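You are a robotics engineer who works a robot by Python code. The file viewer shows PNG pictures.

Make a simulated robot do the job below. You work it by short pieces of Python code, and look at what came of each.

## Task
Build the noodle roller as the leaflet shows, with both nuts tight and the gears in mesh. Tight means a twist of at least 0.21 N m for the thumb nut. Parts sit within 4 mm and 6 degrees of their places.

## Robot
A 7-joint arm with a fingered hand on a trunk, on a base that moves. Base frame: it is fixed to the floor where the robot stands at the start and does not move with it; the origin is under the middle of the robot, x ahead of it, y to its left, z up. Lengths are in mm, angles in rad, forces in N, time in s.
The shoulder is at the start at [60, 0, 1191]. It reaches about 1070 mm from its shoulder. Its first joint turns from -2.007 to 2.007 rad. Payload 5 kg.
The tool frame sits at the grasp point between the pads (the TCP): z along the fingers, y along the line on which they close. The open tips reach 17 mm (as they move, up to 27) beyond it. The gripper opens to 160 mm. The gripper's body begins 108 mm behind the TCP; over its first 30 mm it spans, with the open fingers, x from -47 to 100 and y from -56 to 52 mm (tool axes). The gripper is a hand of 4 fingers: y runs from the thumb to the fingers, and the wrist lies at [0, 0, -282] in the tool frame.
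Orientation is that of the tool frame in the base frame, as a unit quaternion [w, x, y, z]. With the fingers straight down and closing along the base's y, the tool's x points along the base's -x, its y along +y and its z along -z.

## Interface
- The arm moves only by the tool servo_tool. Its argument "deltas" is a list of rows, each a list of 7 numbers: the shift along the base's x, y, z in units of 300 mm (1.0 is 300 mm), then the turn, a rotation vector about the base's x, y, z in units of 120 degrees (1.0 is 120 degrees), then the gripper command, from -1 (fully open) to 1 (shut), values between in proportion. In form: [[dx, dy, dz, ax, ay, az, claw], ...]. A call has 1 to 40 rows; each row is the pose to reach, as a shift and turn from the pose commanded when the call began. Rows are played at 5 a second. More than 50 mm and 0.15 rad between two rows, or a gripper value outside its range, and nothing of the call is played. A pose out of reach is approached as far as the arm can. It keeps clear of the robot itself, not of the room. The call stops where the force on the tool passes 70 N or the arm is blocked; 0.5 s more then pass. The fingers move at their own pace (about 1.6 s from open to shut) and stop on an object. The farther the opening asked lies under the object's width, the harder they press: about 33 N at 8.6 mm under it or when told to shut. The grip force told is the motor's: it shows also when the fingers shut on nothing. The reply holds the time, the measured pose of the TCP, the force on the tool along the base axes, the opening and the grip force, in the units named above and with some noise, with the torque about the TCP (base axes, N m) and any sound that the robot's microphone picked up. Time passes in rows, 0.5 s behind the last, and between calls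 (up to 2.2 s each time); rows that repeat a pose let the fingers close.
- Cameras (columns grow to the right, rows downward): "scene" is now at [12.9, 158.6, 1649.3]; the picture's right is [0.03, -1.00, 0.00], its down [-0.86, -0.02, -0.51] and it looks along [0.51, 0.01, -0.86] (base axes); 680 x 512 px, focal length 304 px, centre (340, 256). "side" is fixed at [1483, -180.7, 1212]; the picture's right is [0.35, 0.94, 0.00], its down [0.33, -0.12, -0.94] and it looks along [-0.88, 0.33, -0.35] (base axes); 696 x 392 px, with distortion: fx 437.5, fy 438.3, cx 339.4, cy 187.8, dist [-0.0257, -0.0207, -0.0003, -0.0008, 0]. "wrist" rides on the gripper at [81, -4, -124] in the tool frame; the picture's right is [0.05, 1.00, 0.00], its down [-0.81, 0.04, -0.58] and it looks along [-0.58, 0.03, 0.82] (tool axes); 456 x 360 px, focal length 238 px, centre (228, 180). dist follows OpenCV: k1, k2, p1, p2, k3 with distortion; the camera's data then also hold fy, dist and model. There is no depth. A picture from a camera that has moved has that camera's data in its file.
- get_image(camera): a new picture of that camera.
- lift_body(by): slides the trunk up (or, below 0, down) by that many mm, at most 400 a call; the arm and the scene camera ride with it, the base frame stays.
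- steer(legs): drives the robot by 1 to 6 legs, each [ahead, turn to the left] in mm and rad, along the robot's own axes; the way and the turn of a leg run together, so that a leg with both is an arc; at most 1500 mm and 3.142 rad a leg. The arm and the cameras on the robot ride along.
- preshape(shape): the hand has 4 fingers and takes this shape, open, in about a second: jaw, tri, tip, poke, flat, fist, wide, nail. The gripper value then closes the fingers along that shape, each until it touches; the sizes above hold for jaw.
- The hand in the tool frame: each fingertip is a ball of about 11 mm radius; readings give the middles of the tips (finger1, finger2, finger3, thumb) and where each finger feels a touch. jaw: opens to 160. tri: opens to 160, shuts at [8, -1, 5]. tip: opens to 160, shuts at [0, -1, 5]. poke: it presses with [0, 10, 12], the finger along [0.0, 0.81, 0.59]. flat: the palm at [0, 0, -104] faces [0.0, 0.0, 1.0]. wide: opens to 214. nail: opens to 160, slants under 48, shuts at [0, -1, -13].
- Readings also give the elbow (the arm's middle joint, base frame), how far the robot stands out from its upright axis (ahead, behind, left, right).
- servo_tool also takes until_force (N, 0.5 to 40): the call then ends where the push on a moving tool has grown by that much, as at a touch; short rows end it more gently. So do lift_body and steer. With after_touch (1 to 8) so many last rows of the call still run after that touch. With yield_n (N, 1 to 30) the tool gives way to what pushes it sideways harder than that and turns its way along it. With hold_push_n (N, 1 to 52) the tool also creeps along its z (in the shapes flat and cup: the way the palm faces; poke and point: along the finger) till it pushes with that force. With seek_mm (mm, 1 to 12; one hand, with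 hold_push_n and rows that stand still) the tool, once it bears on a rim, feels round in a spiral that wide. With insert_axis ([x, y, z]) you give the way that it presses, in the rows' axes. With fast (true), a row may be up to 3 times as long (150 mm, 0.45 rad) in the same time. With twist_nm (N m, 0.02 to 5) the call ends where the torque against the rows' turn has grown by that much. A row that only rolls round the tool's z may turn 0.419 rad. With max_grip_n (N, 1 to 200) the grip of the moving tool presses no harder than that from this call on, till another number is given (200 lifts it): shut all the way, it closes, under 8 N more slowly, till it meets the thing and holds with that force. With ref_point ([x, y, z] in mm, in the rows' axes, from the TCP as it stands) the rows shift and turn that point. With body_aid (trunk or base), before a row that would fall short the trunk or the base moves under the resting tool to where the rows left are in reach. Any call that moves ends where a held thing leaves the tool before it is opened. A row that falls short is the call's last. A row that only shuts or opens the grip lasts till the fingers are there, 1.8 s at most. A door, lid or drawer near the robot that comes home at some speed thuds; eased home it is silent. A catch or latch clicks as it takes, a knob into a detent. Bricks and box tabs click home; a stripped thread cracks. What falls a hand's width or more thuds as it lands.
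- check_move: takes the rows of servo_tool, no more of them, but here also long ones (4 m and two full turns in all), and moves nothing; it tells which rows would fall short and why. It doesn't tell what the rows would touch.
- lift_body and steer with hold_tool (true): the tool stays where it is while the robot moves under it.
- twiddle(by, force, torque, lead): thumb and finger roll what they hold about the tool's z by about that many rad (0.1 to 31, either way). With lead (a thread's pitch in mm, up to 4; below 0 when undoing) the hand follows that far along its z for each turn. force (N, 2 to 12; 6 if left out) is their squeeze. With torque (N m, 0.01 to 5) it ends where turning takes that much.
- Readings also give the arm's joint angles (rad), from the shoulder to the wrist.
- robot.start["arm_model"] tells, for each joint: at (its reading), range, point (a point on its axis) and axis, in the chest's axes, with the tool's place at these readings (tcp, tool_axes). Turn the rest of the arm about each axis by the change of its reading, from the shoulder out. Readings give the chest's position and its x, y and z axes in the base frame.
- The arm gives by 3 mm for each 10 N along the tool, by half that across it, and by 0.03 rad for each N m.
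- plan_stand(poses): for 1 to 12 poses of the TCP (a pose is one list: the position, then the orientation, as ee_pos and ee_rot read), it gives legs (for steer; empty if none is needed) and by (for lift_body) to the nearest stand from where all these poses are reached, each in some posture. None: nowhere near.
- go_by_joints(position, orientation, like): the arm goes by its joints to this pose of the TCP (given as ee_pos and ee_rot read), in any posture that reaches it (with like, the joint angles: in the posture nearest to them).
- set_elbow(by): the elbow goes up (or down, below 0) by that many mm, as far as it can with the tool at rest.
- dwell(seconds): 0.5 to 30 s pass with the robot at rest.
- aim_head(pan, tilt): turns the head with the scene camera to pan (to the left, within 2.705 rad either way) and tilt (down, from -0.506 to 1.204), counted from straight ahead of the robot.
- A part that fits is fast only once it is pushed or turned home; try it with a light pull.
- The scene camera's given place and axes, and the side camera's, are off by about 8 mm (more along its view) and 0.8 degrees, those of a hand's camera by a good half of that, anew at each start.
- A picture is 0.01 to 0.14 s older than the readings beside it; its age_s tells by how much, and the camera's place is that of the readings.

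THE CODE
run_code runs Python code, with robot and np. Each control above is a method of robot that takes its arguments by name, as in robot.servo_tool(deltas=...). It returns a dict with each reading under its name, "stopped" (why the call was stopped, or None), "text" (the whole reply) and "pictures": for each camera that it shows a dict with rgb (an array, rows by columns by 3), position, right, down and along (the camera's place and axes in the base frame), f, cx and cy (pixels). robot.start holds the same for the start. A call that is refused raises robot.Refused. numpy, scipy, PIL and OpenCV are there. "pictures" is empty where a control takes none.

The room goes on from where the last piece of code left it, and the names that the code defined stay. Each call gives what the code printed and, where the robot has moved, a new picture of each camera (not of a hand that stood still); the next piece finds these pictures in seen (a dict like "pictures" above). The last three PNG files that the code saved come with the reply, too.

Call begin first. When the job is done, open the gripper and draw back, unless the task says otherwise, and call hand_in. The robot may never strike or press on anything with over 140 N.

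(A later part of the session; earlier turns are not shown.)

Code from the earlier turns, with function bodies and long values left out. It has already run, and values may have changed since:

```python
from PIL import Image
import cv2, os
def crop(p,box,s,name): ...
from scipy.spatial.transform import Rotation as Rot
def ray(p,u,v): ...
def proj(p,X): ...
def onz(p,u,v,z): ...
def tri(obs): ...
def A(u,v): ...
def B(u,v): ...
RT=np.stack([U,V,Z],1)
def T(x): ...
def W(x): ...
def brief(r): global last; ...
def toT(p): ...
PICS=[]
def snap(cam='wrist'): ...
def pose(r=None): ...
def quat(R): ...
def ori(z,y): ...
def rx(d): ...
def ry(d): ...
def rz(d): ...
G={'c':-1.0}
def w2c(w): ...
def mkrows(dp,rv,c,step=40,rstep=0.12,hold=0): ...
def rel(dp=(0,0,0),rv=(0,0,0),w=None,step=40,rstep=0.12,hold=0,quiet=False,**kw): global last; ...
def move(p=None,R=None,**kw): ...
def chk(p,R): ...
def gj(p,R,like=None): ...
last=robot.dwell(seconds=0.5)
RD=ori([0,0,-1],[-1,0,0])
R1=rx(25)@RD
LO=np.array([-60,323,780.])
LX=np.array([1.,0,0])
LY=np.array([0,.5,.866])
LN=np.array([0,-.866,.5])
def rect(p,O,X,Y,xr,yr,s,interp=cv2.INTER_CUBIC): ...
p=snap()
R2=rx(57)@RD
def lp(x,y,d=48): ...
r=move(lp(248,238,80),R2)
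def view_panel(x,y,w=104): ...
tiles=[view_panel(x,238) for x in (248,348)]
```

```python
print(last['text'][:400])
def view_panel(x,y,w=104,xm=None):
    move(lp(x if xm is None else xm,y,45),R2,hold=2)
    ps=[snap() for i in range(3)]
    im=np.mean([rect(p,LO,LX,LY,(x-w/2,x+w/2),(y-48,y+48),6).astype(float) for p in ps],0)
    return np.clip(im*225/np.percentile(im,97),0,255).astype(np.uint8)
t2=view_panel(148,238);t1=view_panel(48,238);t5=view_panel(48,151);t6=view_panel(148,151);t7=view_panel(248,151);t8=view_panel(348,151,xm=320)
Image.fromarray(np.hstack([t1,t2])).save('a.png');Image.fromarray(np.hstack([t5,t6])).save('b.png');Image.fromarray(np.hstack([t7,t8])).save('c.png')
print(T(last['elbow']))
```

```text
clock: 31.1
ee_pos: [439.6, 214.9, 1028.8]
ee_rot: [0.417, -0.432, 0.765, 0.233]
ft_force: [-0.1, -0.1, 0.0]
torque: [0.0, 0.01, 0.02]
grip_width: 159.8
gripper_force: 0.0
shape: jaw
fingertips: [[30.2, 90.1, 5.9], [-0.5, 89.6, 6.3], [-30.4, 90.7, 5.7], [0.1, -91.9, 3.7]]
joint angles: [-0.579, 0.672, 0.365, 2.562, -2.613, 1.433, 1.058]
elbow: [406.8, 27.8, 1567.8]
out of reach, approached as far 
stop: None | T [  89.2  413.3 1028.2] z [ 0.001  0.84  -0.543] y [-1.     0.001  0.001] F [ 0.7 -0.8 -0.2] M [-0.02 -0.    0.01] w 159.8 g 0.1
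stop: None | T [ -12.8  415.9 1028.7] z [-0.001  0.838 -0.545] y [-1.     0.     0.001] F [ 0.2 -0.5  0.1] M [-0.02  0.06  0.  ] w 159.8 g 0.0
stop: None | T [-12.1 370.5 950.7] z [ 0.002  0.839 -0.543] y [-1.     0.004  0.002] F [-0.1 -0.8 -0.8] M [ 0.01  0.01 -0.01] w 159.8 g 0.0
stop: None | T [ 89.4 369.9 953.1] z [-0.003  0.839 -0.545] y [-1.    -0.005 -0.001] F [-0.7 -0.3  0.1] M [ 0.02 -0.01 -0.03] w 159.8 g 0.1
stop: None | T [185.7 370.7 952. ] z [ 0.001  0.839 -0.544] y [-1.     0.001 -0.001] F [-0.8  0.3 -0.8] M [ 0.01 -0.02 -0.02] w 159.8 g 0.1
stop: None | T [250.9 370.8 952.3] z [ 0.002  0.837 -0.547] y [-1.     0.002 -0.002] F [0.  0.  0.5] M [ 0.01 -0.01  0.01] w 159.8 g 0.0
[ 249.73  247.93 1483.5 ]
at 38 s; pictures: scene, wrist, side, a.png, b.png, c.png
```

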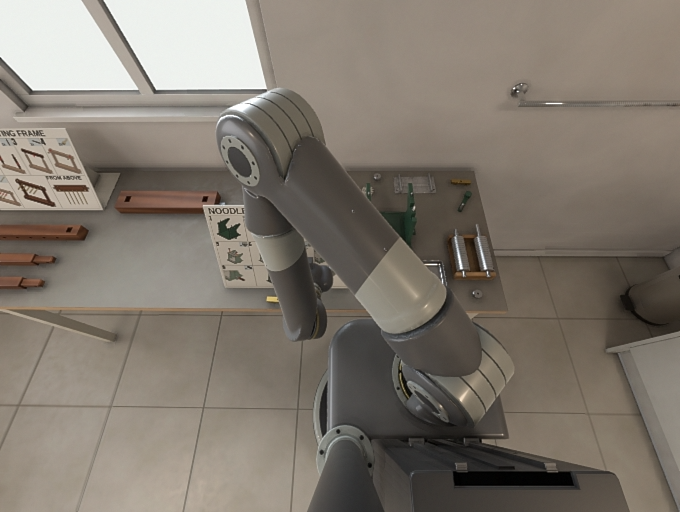

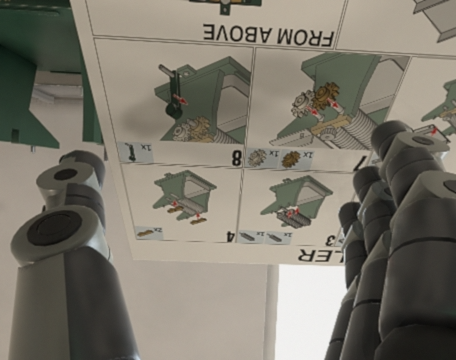

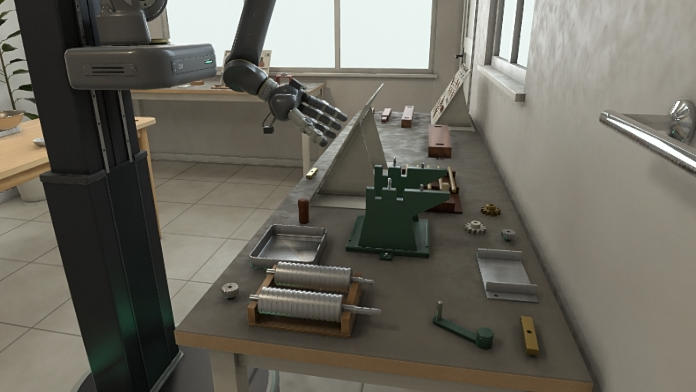

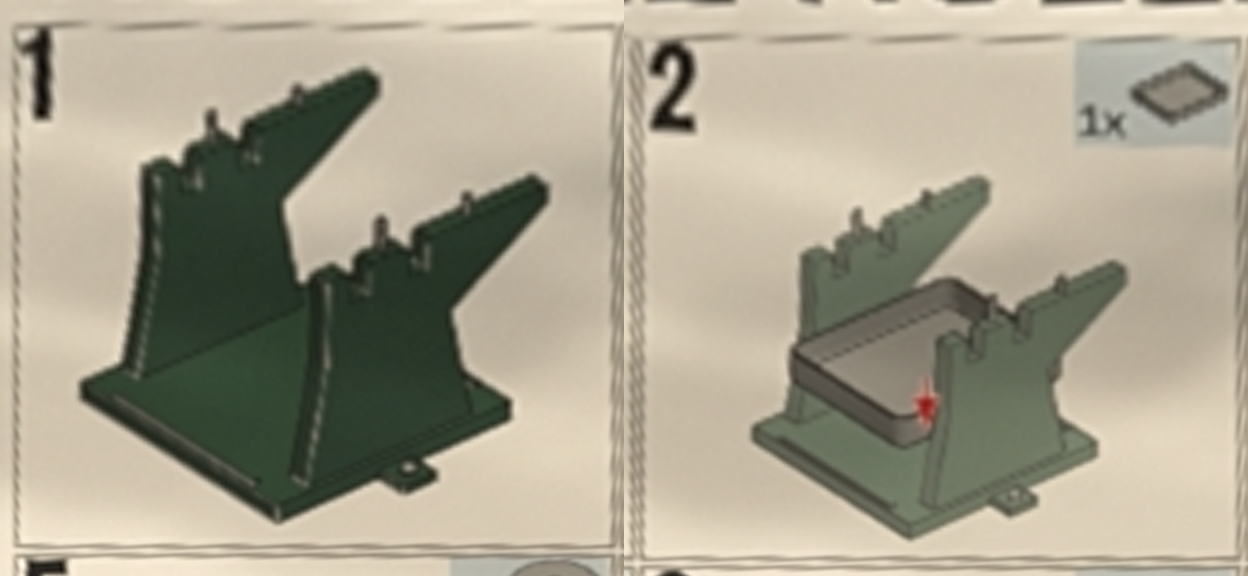

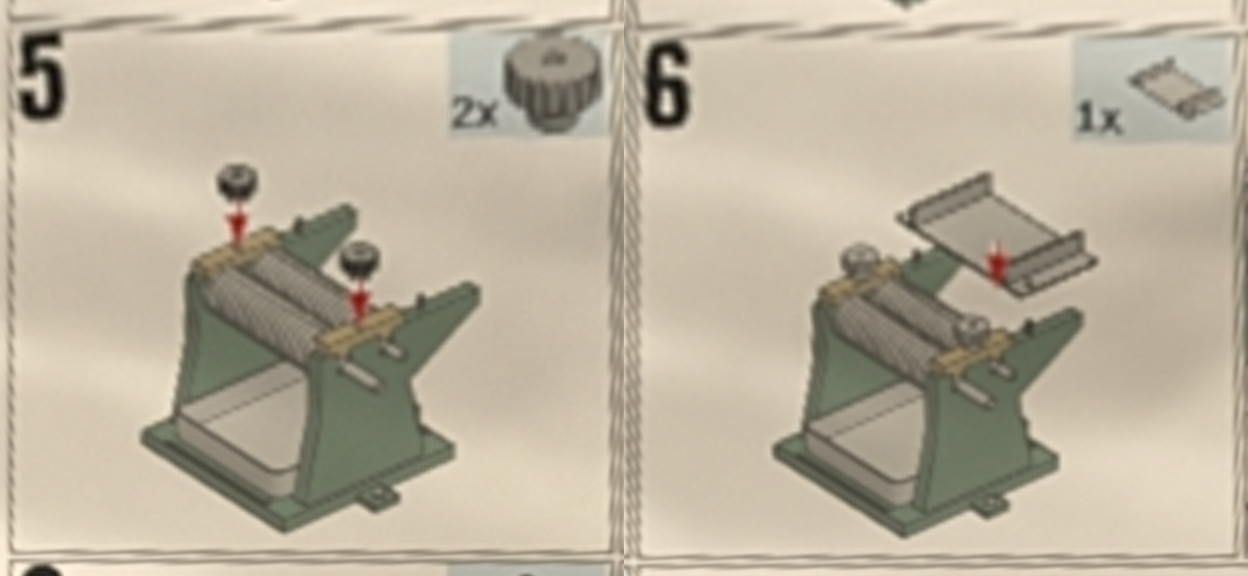

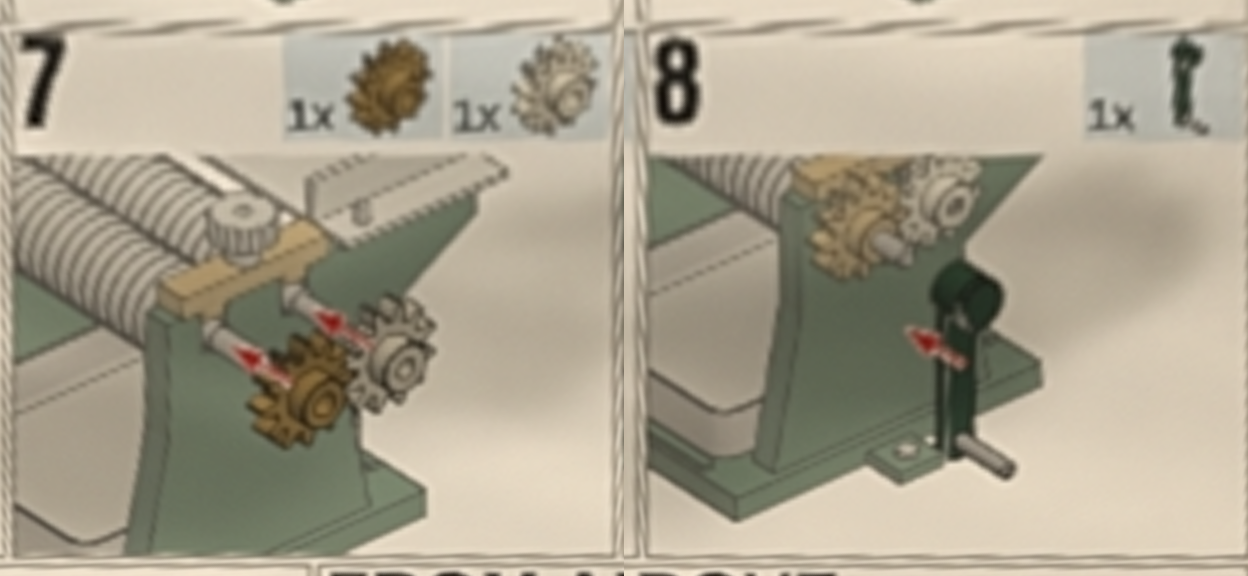

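```python
t11=view_panel(323,64,xm=305);t10=view_panel(173,64);t9=view_panel(48,64)
def up(t,s=1.7): return Image.fromarray(t).resize((int(t.shape[1]*s),int(t.shape[0]*s)),Image.LANCZOS)
up(t11).save('a.png');up(t10).save('b.png');Image.fromarray(t9).save('c.png')
```

```text
stop: None | T [245.3 326.1 877.1] z [ 0.004  0.838 -0.545] y [-1.     0.004 -0.002] F [ 0.8 -0.5 -0.4] M [0.   0.01 0.02] w 159.8 g 0.0
stop: None | T [113.3 327.5 877.8] z [-0.003  0.839 -0.544] y [-1.    -0.001  0.003] F [ 0.7  0.1 -0.1] M [-0.03  0.01 -0.01] w 159.8 g 0.1
stop: None | T [-11.5 326.4 875.1] z [-0.003  0.839 -0.544] y [-1.    -0.001  0.003] F [0.4 0.6 1.2] M [ 0.03 -0.02  0.04] w 159.8 g 0.0
at 42 s; pictures: scene, wrist, side, a.png, b.png, c.png
```

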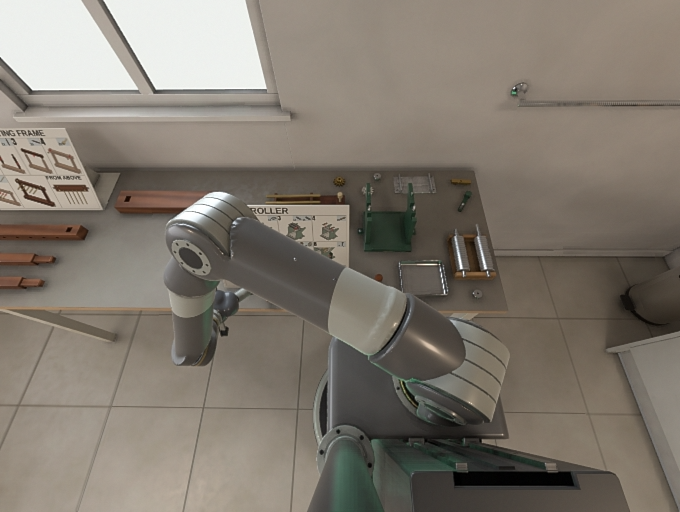

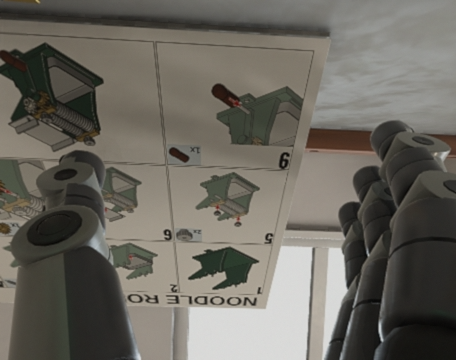

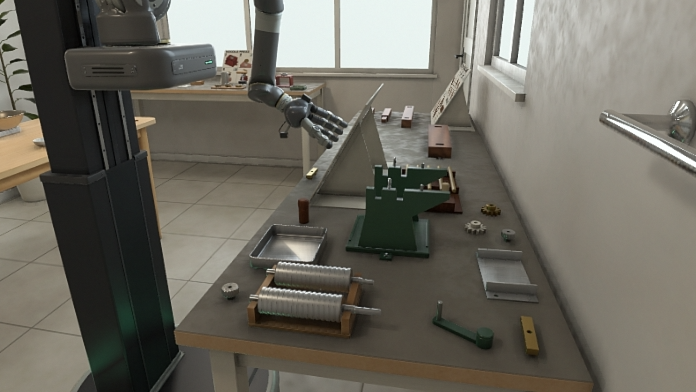

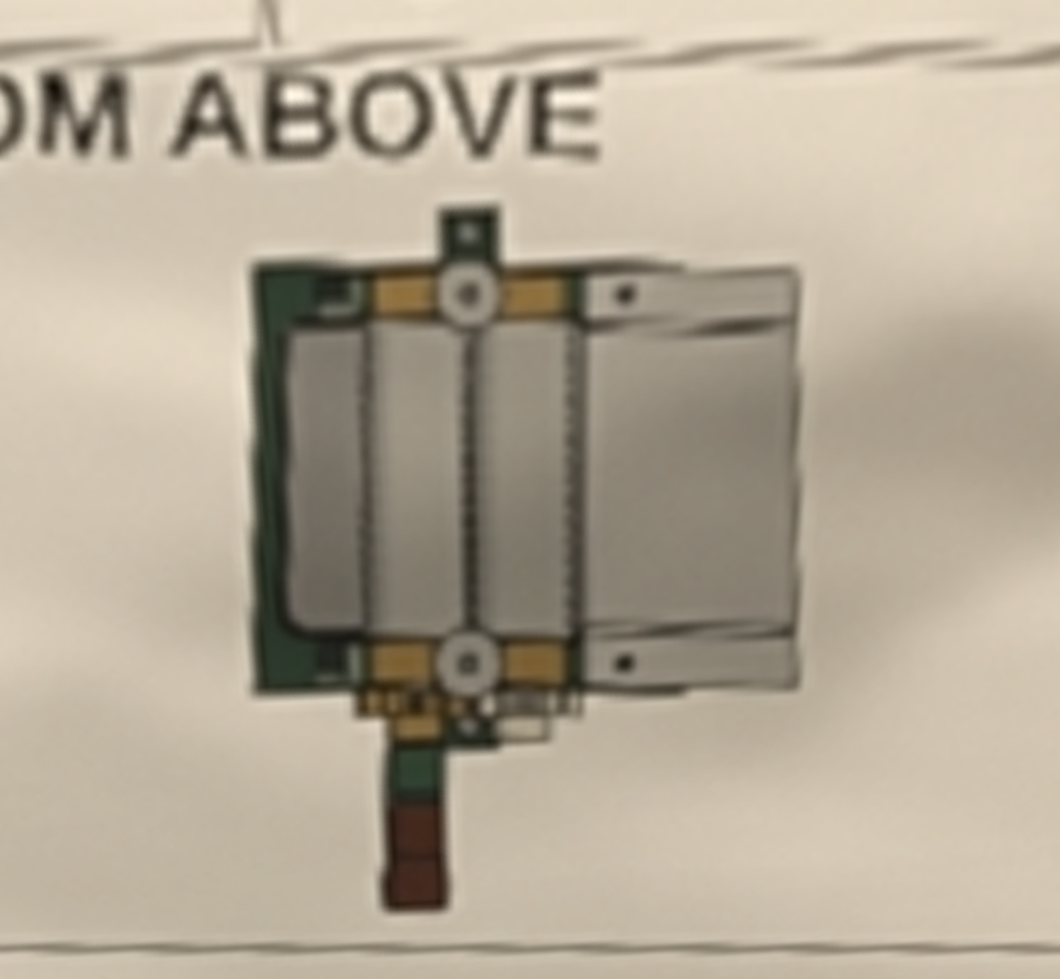

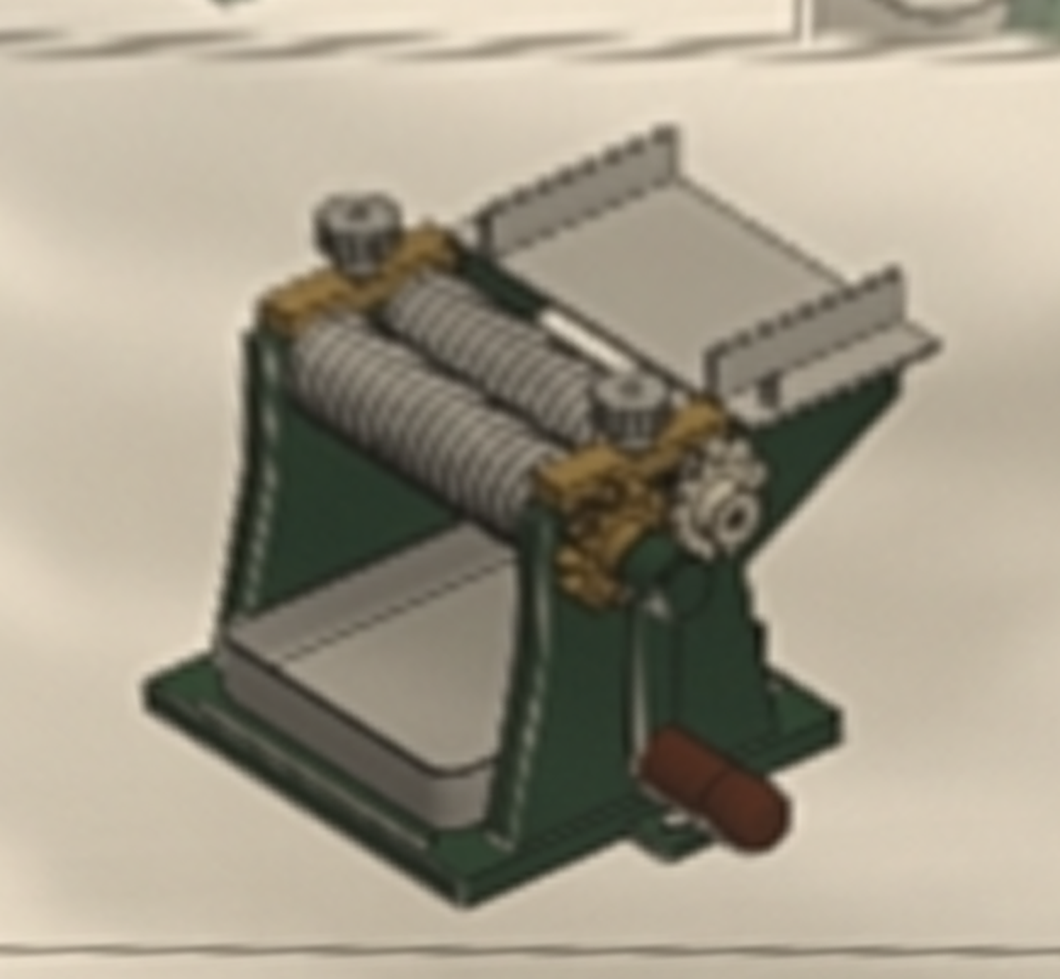

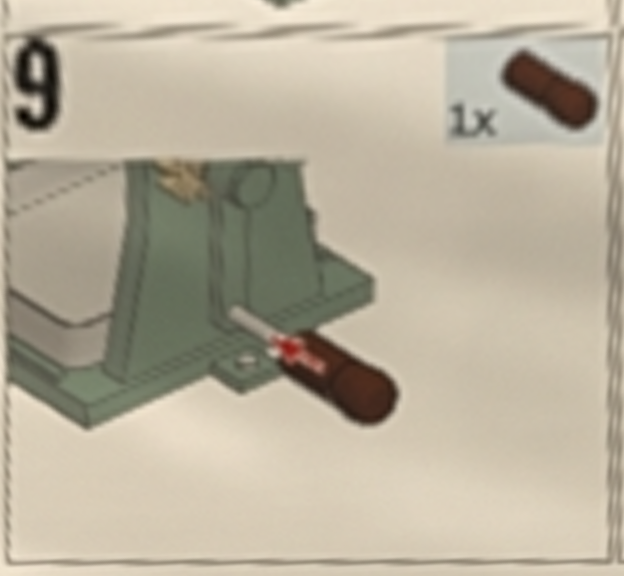

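```python
CO=np.array([81.6,-4.33,-124.7]);CA=np.array([-0.577,0.03,0.816])
def camview(C,R,d): return np.array(C,float)-d*(R@CA)-R@CO
C=np.array([110,400,912.])
move(pose()[0]+90*LN,R2)
cal=[]
def rax(a,d): a=np.array(a,float);return Rot.from_rotvec(a/np.linalg.norm(a)*np.radians(d)).as_matrix()
for R in [R1,rax(LN,35)@R1,rax(LN,75)@R1,rz(25)@rax(LN,30)@R1,rz(25)@R1,rz(-25)@R1,rax(LN,-35)@R1,rax(LN,-70)@R1,rx(-20)@rax(LN,-35)@R1,RD]:
    p=camview(C,R,300)
    t=chk(p,R)
    if not t.startswith('every'): print('skip',t[:200]);continue
    tips=np.array([[x,y,17] for x in(-45,45) for y in(-106,101)])@R.T+p
    print('clear',((tips-LO)@LN).min().round(),tips[:,2].min().round())
    if ((tips-LO)@LN).min()<45: continue
    move(p,R,hold=3);cal.append(snap())
print(len(cal),last['joint angles'])
ims=[c['rgb'] for c in cal]
while len(ims)%4: ims.append(ims[0]*0)
Image.fromarray(np.vstack([np.hstack(ims[i:i+4]) for i in range(0,len(ims),4)])).save('a.png')
```

```text
stop: None | T [ -9.8 248.4 919.3] z [ 0.005  0.838 -0.546] y [-1.     0.003 -0.004] F [-0.3 -0.4 -0.7] M [-0.01 -0.02  0.  ] w 159.8 g 0.1
clear 110.0 948.0
stop: None | T [113.1 265.9 984.1] z [-0.003  0.43  -0.903] y [-1.     0.002  0.004] F [-0.   0.6 -1.4] M [-0.01  0.01 -0.01] w 159.8 g 0.0
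clear 110.0 908.0
stop: None | T [117.3 270.2 985.5] z [ 0.332  0.469 -0.819] y [-0.818 -0.289 -0.497] F [ 0.7 -0.4 -0.1] M [-0.02 -0.   -0.01] w 159.8 g 0.2
clear 110.0 892.0
stop: None | T [116.4 270.1 990. ] z [ 0.55   0.636 -0.541] y [-0.261 -0.485 -0.835] F [ 0.9 -0.1  0.3] M [-0.03 -0.05  0.02] w 159.8 g 0.1
clear 74.0 912.0
stop: None | T [173.1 281.9 985.7] z [ 0.066  0.542 -0.838] y [-0.677 -0.593 -0.437] F [-0.4  0.3  0.3] M [-0.01  0.    0.  ] w 159.8 g 0.0
clear 63.0 948.0
stop: None | T [170.6 281.8 981.2] z [-0.178  0.38  -0.908] y [-0.908 -0.419  0.003] F [-0.2  0.1  0.6] M [-0.01  0.01  0.  ] w 159.8 g 0.1
clear 68.0 948.0
stop: None | T [ 58.2 276.7 983.2] z [ 0.178  0.383 -0.906] y [-0.908  0.418 -0.001] F [ 0.  -0.6 -0.6] M [ 0.02 -0.03  0.  ] w 159.8 g 0.1
clear 110.0 901.0
stop: None | T [109.1 265.2 981. ] z [-0.331  0.471 -0.818] y [-0.817  0.292  0.498] F [ 0.1 -0.  -0.2] M [0.   0.01 0.01] w 159.8 g 0.1
skip would fall short: row 3, 4 (row 3: joint 4, 5 at its end (1 is at the shoulder); short by 0.0 mm and 0.14 rad; the last pose is in reach with the trunk moved by 50.0 mm; with body_aid the robot looks 
clear 79.0 967.0
stop: None | T [ 109.6  298.4 1022.1] z [-0.324  0.169 -0.931] y [-0.822  0.437  0.366] F [ 0.2 -0.1 -0.3] M [ 0.01 -0.02  0.03] w 159.8 g 0.2
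clear 91.0 1015.0
stop: None | T [ 115.3  307.9 1030.3] z [-0.003 -0.001 -1.   ] y [-1.    -0.003  0.003] F [ 0.9 -0.   0. ] M [ 0.01 -0.    0.01] w 159.8 g 0.0
9 [-0.026, 0.864, 1.117, 2.03, -1.304, 1.101, -0.162]
at 60 s; pictures: scene, wrist, side, a.png
```

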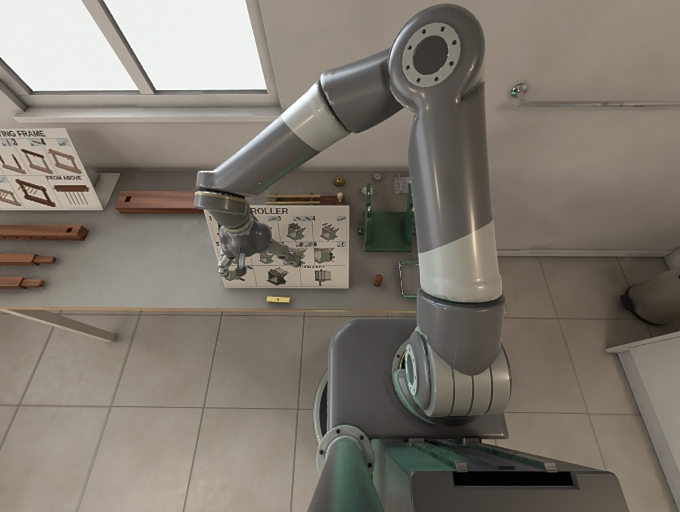

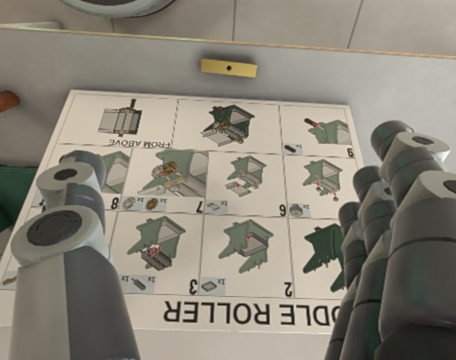

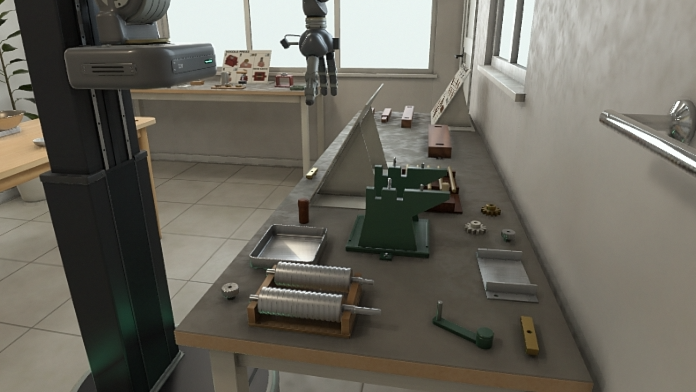

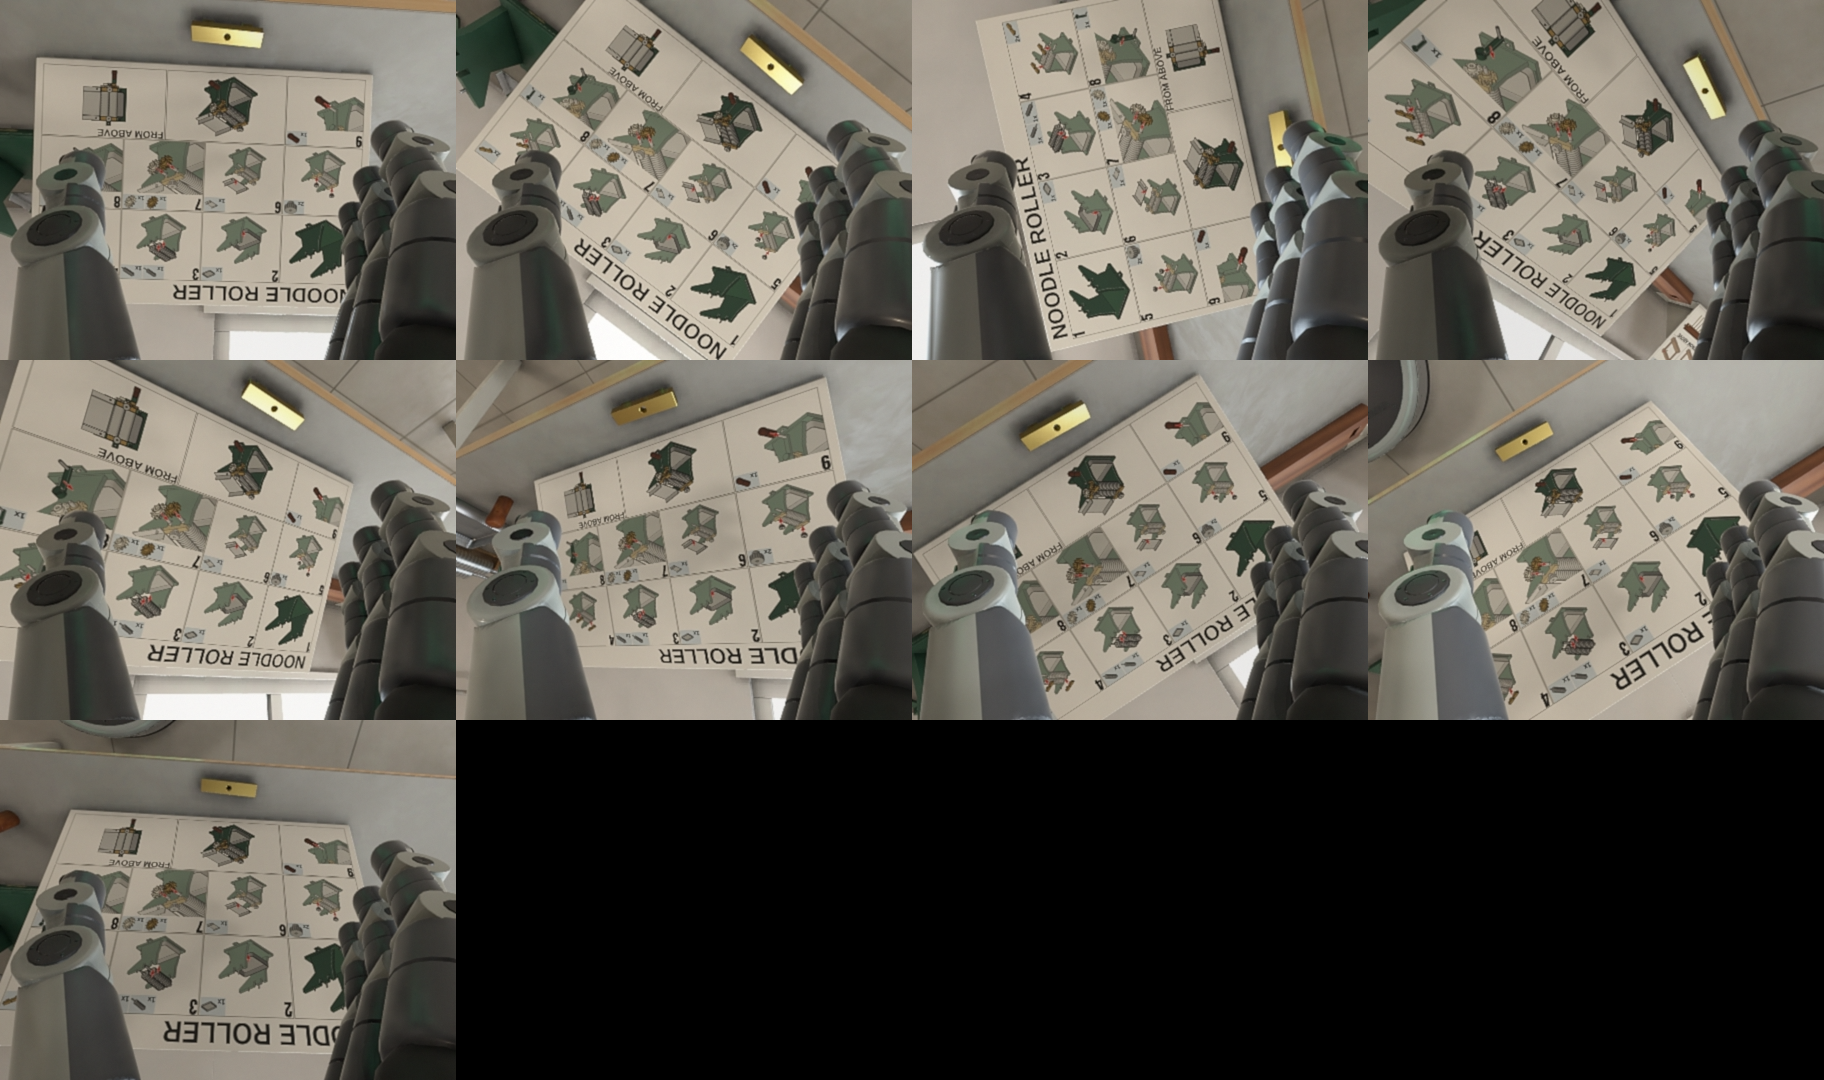

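```python
from scipy.optimize import least_squares
views=[p for p in PICS if p['cam']=='wrist'][1:]
# drop duplicates
vs=[];
for p in views:
    if not any(np.linalg.norm(p['position']-q['position'])<1 for q in vs): vs.append(p)
print(len(vs))
fm=np.ones((360,456),np.uint8)*255
cv2.fillPoly(fm,[np.array([[0,235],[30,170],[62,143],[108,148],[115,240],[145,360],[0,360]]),np.array([[315,360],[335,200],[365,118],[400,112],[456,135],[456,360]])],0)
fm[:3]=0;fm[-3:]=0;fm[:,:3]=0;fm[:,-3:]=0
def rectg(p):
    g=cv2.cvtColor(rect(p,LO,LX,LY,(-30,430),(-10,330),1.5),cv2.COLOR_RGB2GRAY).astype(np.float32)
    q=dict(p);q['rgb']=fm
    return cv2.GaussianBlur(g,(0,0),1.2),rect(q,LO,LX,LY,(-30,430),(-10,330),1.5,cv2.INTER_NEAREST)>0
RG=[rectg(p) for p in vs]
def subpk(m):
    _,mx,_,(x,y)=cv2.minMaxLoc(m)
    if x<1 or y<1 or x>=m.shape[1]-1 or y>=m.shape[0]-1:return None
    dx=.5*(m[y,x-1]-m[y,x+1])/(m[y,x-1]-2*m[y,x]+m[y,x+1]);dy=.5*(m[y-1,x]-m[y+1,x])/(m[y-1,x]-2*m[y,x]+m[y+1,x])
    return x+dx,y+dy,mx
obs=[];P0=[]
h=18;sr=20
refs=[i for i,p in enumerate(vs) if p['id'] in (cal[2]['id'],cal[0]['id'])]
for ri in refs:
    g,m=RG[ri];mm=cv2.erode(m.astype(np.uint8),np.ones((2*h+5,2*h+5),np.uint8))
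    lim=np.zeros_like(mm);lim[55:455,50:635]=1
    cs=cv2.goodFeaturesToTrack(g,70,0.03,25,mask=mm*lim,blockSize=15)[:,0].astype(int)
    for x,y in cs:
        t=g[y-h:y+h+1,x-h:x+h+1];o=[]
        for i,(g2,m2) in enumerate(RG):
            if y-h-sr<0 or x-h-sr<0:continue
            if not m2[y-h-8:y+h+9,x-h-8:x+h+9].all():continue
            s=subpk(cv2.matchTemplate(g2[y-h-sr:y+h+sr+1,x-h-sr:x+h+sr+1],t,cv2.TM_CCOEFF_NORMED))
            if s is None or s[2]<0.88:continue
            X=LO+(-30+(x+s[0]-sr)/1.5)*LX+(330-(y+s[1]-sr)/1.5)*LY
            o.append((i,len(P0),*proj(vs[i],X)[0]))
        if len(o)>=4: obs+=o;P0.append([-30+x/1.5,330-y/1.5])
obs=np.array(obs);P0=np.array(P0);print(len(obs),len(P0),np.bincount(obs[:,0].astype(int)))
vi=obs[:,0].astype(int);pi=obs[:,1].astype(int)
CP=np.array([p['position'] for p in vs]);CR=np.array([np.stack([p['right'],p['down'],p['along']],1) for p in vs])
def res(x,usef=False,perview=False):
    dR=Rot.from_rotvec(x[3:6]).as_matrix()
    Rc=CR@dR;Pc=CP+CR@x[:3]
    pts=x[11:11+2*len(P0)].reshape(-1,2)
    X=LO+pts[:,:1]*LX+pts[:,1:]*LY+(x[6]+x[7]*(pts[:,:1]-200)/200+x[8]*(pts[:,1:]-150)/150)*LN
    c=np.einsum('nji,nj->ni',Rc[vi],X[pi]-Pc[vi])
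    xy=c[:,:2]/c[:,2:];r2=(xy**2).sum(1,keepdims=True)
    f=237.9*(1+x[9]*usef)
    uv=xy*f*(1+x[10]*usef*r2)+[228,180]
    return (uv-obs[:,2:]).ravel()
x0=np.r_[np.zeros(11),P0.ravel()]
print('rms0',np.sqrt((res(x0)**2).mean()))
for usef in (True,False):
    s=least_squares(res,x0,args=(usef,),loss='soft_l1',f_scale=0.3,x_scale='jac',max_nfev=30)
    print(s.x[:3],np.degrees(s.x[3:6]),s.x[6:11],np.sqrt((s.fun**2).mean()))
e=s.fun.reshape(-1,2)
print([ (vs[i]['id'],e[vi==i].mean(0).round(2).tolist()) for i in range(len(vs)) if (vi==i).any()])
```

```text
21
1581 140 [ 91  28  16  41  30  50  59  46  32  51  71  55 117 119 123 120 125 107 100  92 108]
rms0 4.022268580967638
[-1.756 -4.687  2.114] [ 0.33  -0.259  0.077] [-2.533  0.795 -0.352  0.002  0.001] 0.6962813183460884
[-0.436 -2.314  2.743] [ 0.436 -0.225  0.058] [-1.927  1.082 -0.068  0.    -0.   ] 0.8410028289512028
[(2, [0.45, 0.47]), (3, [-1.21, 0.3]), (6, [0.57, -2.5]), (9, [0.02, 1.0]), (12, [0.08, -1.3]), (15, [0.03, -0.64]), (18, [-0.43, 0.08]), (21, [-0.38, -0.36]), (24, [0.9, -0.32]), (27, [-0.81, 0.11]), (30, [1.29, -0.65]), (33, [-0.44, -0.3]), (36, [-0.05, -0.41]), (37, [-1.61, 0.17]), (38, [-2.41, 0.05]), (39, [0.52, 0.04]), (40, [0.43, 0.98]), (41, [-0.4, 0.74]), (42, [0.17, -0.9]), (43, [0.41, -0.74]), (44, [-0.12, -0.09])]
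at 60 s; pictures: none, as the robot has not moved
```

```python
for i in range(4):
    r=robot.dwell(seconds=0.5);last=r;q=robot.get_image(camera='wrist');print(r['ee_pos'],r['ee_rot'],r['joint angles'],r['chest position'],q['pictures']['wrist']['position'],q['pictures']['wrist']['along'])
print(q.keys())
from scipy.sparse import lil_matrix
nv=len(vs);npt=len(P0)
def res2(x,sp=0.7,sr_=0.002):
    dR=Rot.from_rotvec(x[3:6]).as_matrix()
    pv=x[9:9+6*nv].reshape(-1,6)
    Rv=Rot.from_rotvec(pv[:,3:]).as_matrix()
    tcp=np.array([p['ee'][0] for p in vs])
    Rc=Rv@CR@dR;Pc=tcp+pv[:,:3]+np.einsum('nij,nj->ni',Rv,CP-tcp+CR@x[:3])
    pts=x[9+6*nv:].reshape(-1,2)
    X=LO+pts[:,:1]*LX+pts[:,1:]*LY+(x[6]+x[7]*(pts[:,:1]-200)/200+x[8]*(pts[:,1:]-150)/150)*LN
    c=np.einsum('nji,nj->ni',Rc[vi],X[pi]-Pc[vi])
    uv=c[:,:2]/c[:,2:]*237.9+[228,180]
    e=(uv-obs[:,2:]).ravel()/0.2
    e=e/np.sqrt(np.sqrt(1+(e/2)**2))
    return np.r_[e,(pv[:,:3]/sp).ravel(),(pv[:,3:]/sr_).ravel()]
x0=np.r_[np.zeros(9+6*nv),P0.ravel()]
s=least_squares(res2,x0,method='lm',max_nfev=8000)
print(s.x[:3],np.degrees(s.x[3:6]),s.x[6:9],np.sqrt((s.fun[:2*len(obs)]**2).mean())*.2)
pv=s.x[9:9+6*nv].reshape(-1,6);print(np.c_[[p['id'] for p in vs],pv[:,:3],pv[:,3:]*1000].round(1))
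cov=np.linalg.inv(s.jac.T@s.jac);print(np.sqrt(np.diag(cov))[:9])
```

```text
[257.7, 204.1, 1030.4] [-0.001, -0.493, 0.87, 0.002] [-0.026, 0.862, 1.117, 2.03, -1.304, 1.101, -0.161] [402.0, -294.0, 1288.7] [ 220.   131.1 1155.1] [ 0.269  0.512 -0.816]
[257.7, 204.1, 1030.4] [-0.001, -0.493, 0.87, 0.002] [-0.026, 0.862, 1.117, 2.03, -1.304, 1.101, -0.161] [402.0, -294.0, 1288.7] [ 220.1  131.1 1155.1] [ 0.269  0.512 -0.816]
[257.7, 204.1, 1030.4] [-0.001, -0.493, 0.87, 0.002] [-0.026, 0.862, 1.117, 2.03, -1.304, 1.101, -0.161] [402.0, -294.0, 1288.7] [ 220.1  131.1 1155.1] [ 0.269  0.512 -0.816]
[257.7, 204.1, 1030.4] [-0.001, -0.493, 0.87, 0.002] [-0.026, 0.862, 1.117, 2.03, -1.304, 1.101, -0.161] [402.0, -294.0, 1288.7] [ 220.1  131.1 1155.1] [ 0.27   0.512 -0.816]
dict_keys(['stopped', 'text', 'taken', 'pictures'])
[-1.974 -4.749  2.577] [ 0.231 -0.151 -0.095] [-2.805  0.069 -0.093] 0.07659914084033756
[[ 2.  -0.6  0.   0.8  0.3 -1.5 -0.7]
 [ 3.   0.7 -0.3  0.9  1.3 -0.7  0.1]
 [ 6.   0.1 -1.1 -0.9 -0.5  0.8  0.2]
 [ 9.  -0.7 -0.4  1.1  0.2 -0.7 -0.9]
 [12.  -0.8 -1.1 -0.7  0.3 -0.6 -1.2]
 [15.  -0.3 -0.1 -0.7  0.  -0.7 -0. ]
 [18.   0.1 -0.3  0.3 -0.8  2.9  0.8]
 [21.   0.2  0.4 -0.1 -0.7  1.5 -0.2]
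 [24.  -0.5  0.5 -0.1 -0.   0.7  2.4]
 [27.   1.3 -0.6 -0.1  0.9 -0.3 -0.2]
 [30.  -1.3  1.2 -0.7  1.  -2.8 -1.8]
 [33.   0.3  0.9  0.1 -2.5  1.5 -1.1]
 [36.   0.4 -1.1 -0.  -0.5  0.5  1.2]
 [37.   1.   0.7  0.1 -0.1 -1.5  0.4]
 [38.   0.4  0.3  0.8 -0.4  0.2  0.3]
 [39.  -0.7 -0.7 -1.2 -2.2  1.5 -0.1]
 [40.  -0.6  0.2  0.5  0.7  0.   1. ]
 [41.   0.7  0.6  0.8  0.8  1.4 -0.8]
 [42.   0.2  0.3 -0.7 -0.3 -0.3  0.3]
 [43.  -0.2  0.1 -0.   0.5 -2.1 -0.1]
 [44.   0.3  0.4 -0.  -0.4  0.3  0.3]]
[0.414 0.397 0.521 0.001 0.001 0.001 0.498 0.18  0.17 ]
at 62 s; pictures: scene, wrist, side
```

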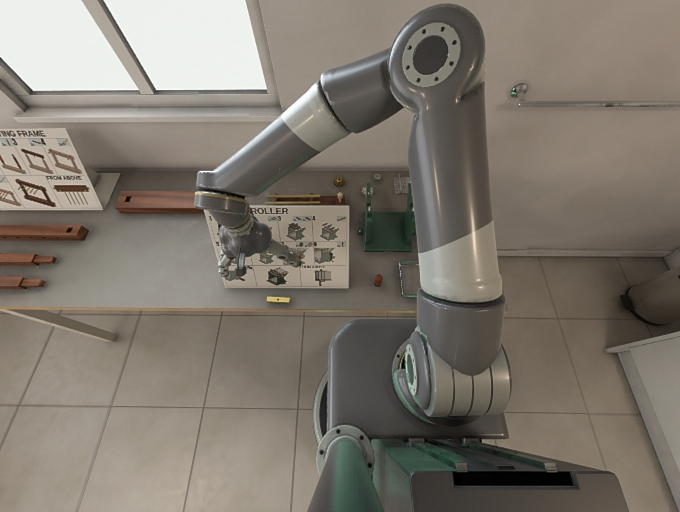

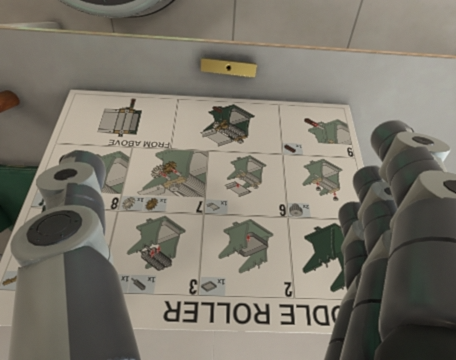

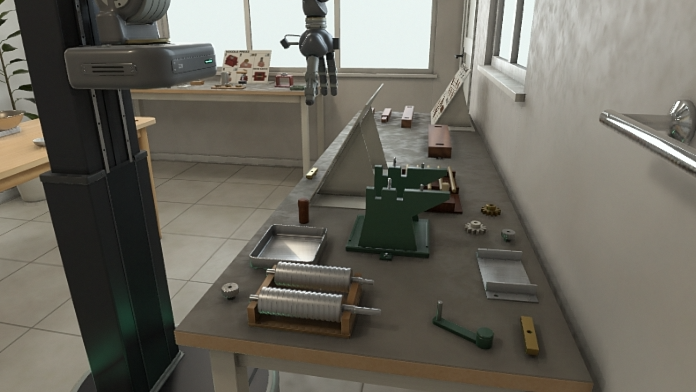

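```python
CALP=s.x[:3].copy();CALR=Rot.from_rotvec(s.x[3:6]).as_matrix()
def fixcam(p):
    Rc=np.stack([p['right'],p['down'],p['along']],1)
    p['position']=p['position']+Rc@CALP;Rc=Rc@CALR
    p['right'],p['down'],p['along']=Rc.T;p['fixed']=True;return p
for p in PICS:
    if p['cam']=='wrist':fixcam(p)
def snap(cam='wrist',n=1):
    rs=[robot.get_image(camera=cam)['pictures'][cam] for i in range(n)]
    p=toT(rs[-1]);p['cam']=cam
    if n>1:p['rgb']=np.mean([q['rgb'] for q in rs],0).round().astype(np.uint8)
    if cam=='wrist':fixcam(p)
    p['ee']=pose(last);p['id']=len(PICS);p['tips']=last['fingertips'];PICS.append(p);return p
cs=[];rs=[]
for p in PICS:
    if p['cam']=='wrist':
        e,R=p['ee'];cs.append(R.T@(p['position']-e));rs.append(R.T@np.stack([p['right'],p['down'],p['along']],1))
CO=np.mean(cs,0);CRT=Rot.from_matrix(np.array(rs)).mean().as_matrix();CA=CRT[:,2];print(CO,np.std(cs,0),CRT)
def brief(r):
    global last
    last=r
    R=RT.T@Rot.from_quat(np.roll(r['ee_rot'],-1)).as_matrix()
    ls=r['text'].split('\n');keys=('clock','ee_pos','ee_rot','ft_force','torque:','grip_width','gripper_force','shape','fingertips','joint angles','elbow','trunk travel','robot x','stands out','chest','head pan')
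    ex=[l for l in ls if not l.startswith(keys)]
    print('T',T(r['ee_pos']).round(1),'z',R[:,2].round(3),'y',R[:,1].round(3),'F',T(r['ft_force']).round(1),'M',T(r['torque']).round(2),'w',r['grip_width'],'g',r['gripper_force'],'|',' / '.join(ex))
def rel(dp=(0,0,0),rv=(0,0,0),w=None,step=40,rstep=0.12,hold=0,quiet=False,**kw):
    global last
    if w is not None:G['c']=w2c(w)
    rows=mkrows(np.array(dp,float),np.array(rv,float),G['c'],step,rstep,hold)
    assert len(rows)<=40,len(rows)
    r=robot.servo_tool(deltas=[[float(x) for x in a] for a in rows],**kw);last=r
    if not quiet or r['stopped'] or 'reach' in r['text']: brief(r)
    return r
def big(p,name,box=None,s=3,gain=1.0,grid=True):
    a=p['rgb'];H,Wd=a.shape[:2]
    box=box or (0,0,Wd,H)
    a=np.clip(255*(a/255.)**(1/gain),0,255).astype(np.uint8)
    im=Image.fromarray(a).crop(box);im=im.resize((int(im.width*s),int(im.height*s)),Image.BICUBIC)
    if name: im.save(name)
    return im
move([115,300,1130],RD)
move([490,420,1130],RD,hold=2);v1=snap();big(v1,'a.png',gain=1.3)
move([490,560,1080],RD,hold=2);v2=snap();big(v2,'b.png',gain=1.3)
print(v1['id'],v2['id'],last['joint angles'])
```

```text
[  83.975   -7.072 -118.321] [0.794 0.783 0.997] [[ 0.052 -0.817 -0.574]
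 [ 0.999  0.044  0.027]
 [ 0.004 -0.574  0.819]]
T [ 115.4  300.5 1130.7] z [-0.006  0.001 -1.   ] y [-1.    -0.003  0.006] F [ 0.5 -1.  -0.3] M [-0.02 -0.04  0.  ] w 159.8 g 0.0 | joints allow a turn about the tool's z of: [3.665, -2.618]
T [ 489.7  420.1 1129.8] z [ 0.003  0.001 -1.   ] y [-1.     0.001 -0.003] F [ 0.3  0.7 -0.7] M [-0.01 -0.04 -0.02] w 159.8 g 0.1 | mean force: [0.53, -0.26, 0.12] / joints allow a turn about the tool's z of: [4.538, -1.92]
T [ 491.1  559.5 1081.2] z [ 0.005 -0.003 -1.   ] y [-1.     0.001 -0.005] F [-0.1  0.4  0.6] M [ 0.01 -0.03 -0.02] w 159.8 g 0.0 | mean force: [0.67, 0.83, -0.33] / joints allow a turn about the tool's z of: [6.283, -1.745]
45 46 [0.82, 0.916, 1.169, 1.789, -1.323, 1.328, -1.243]
at 67 s; pictures: scene, wrist, side, a.png, b.png
```

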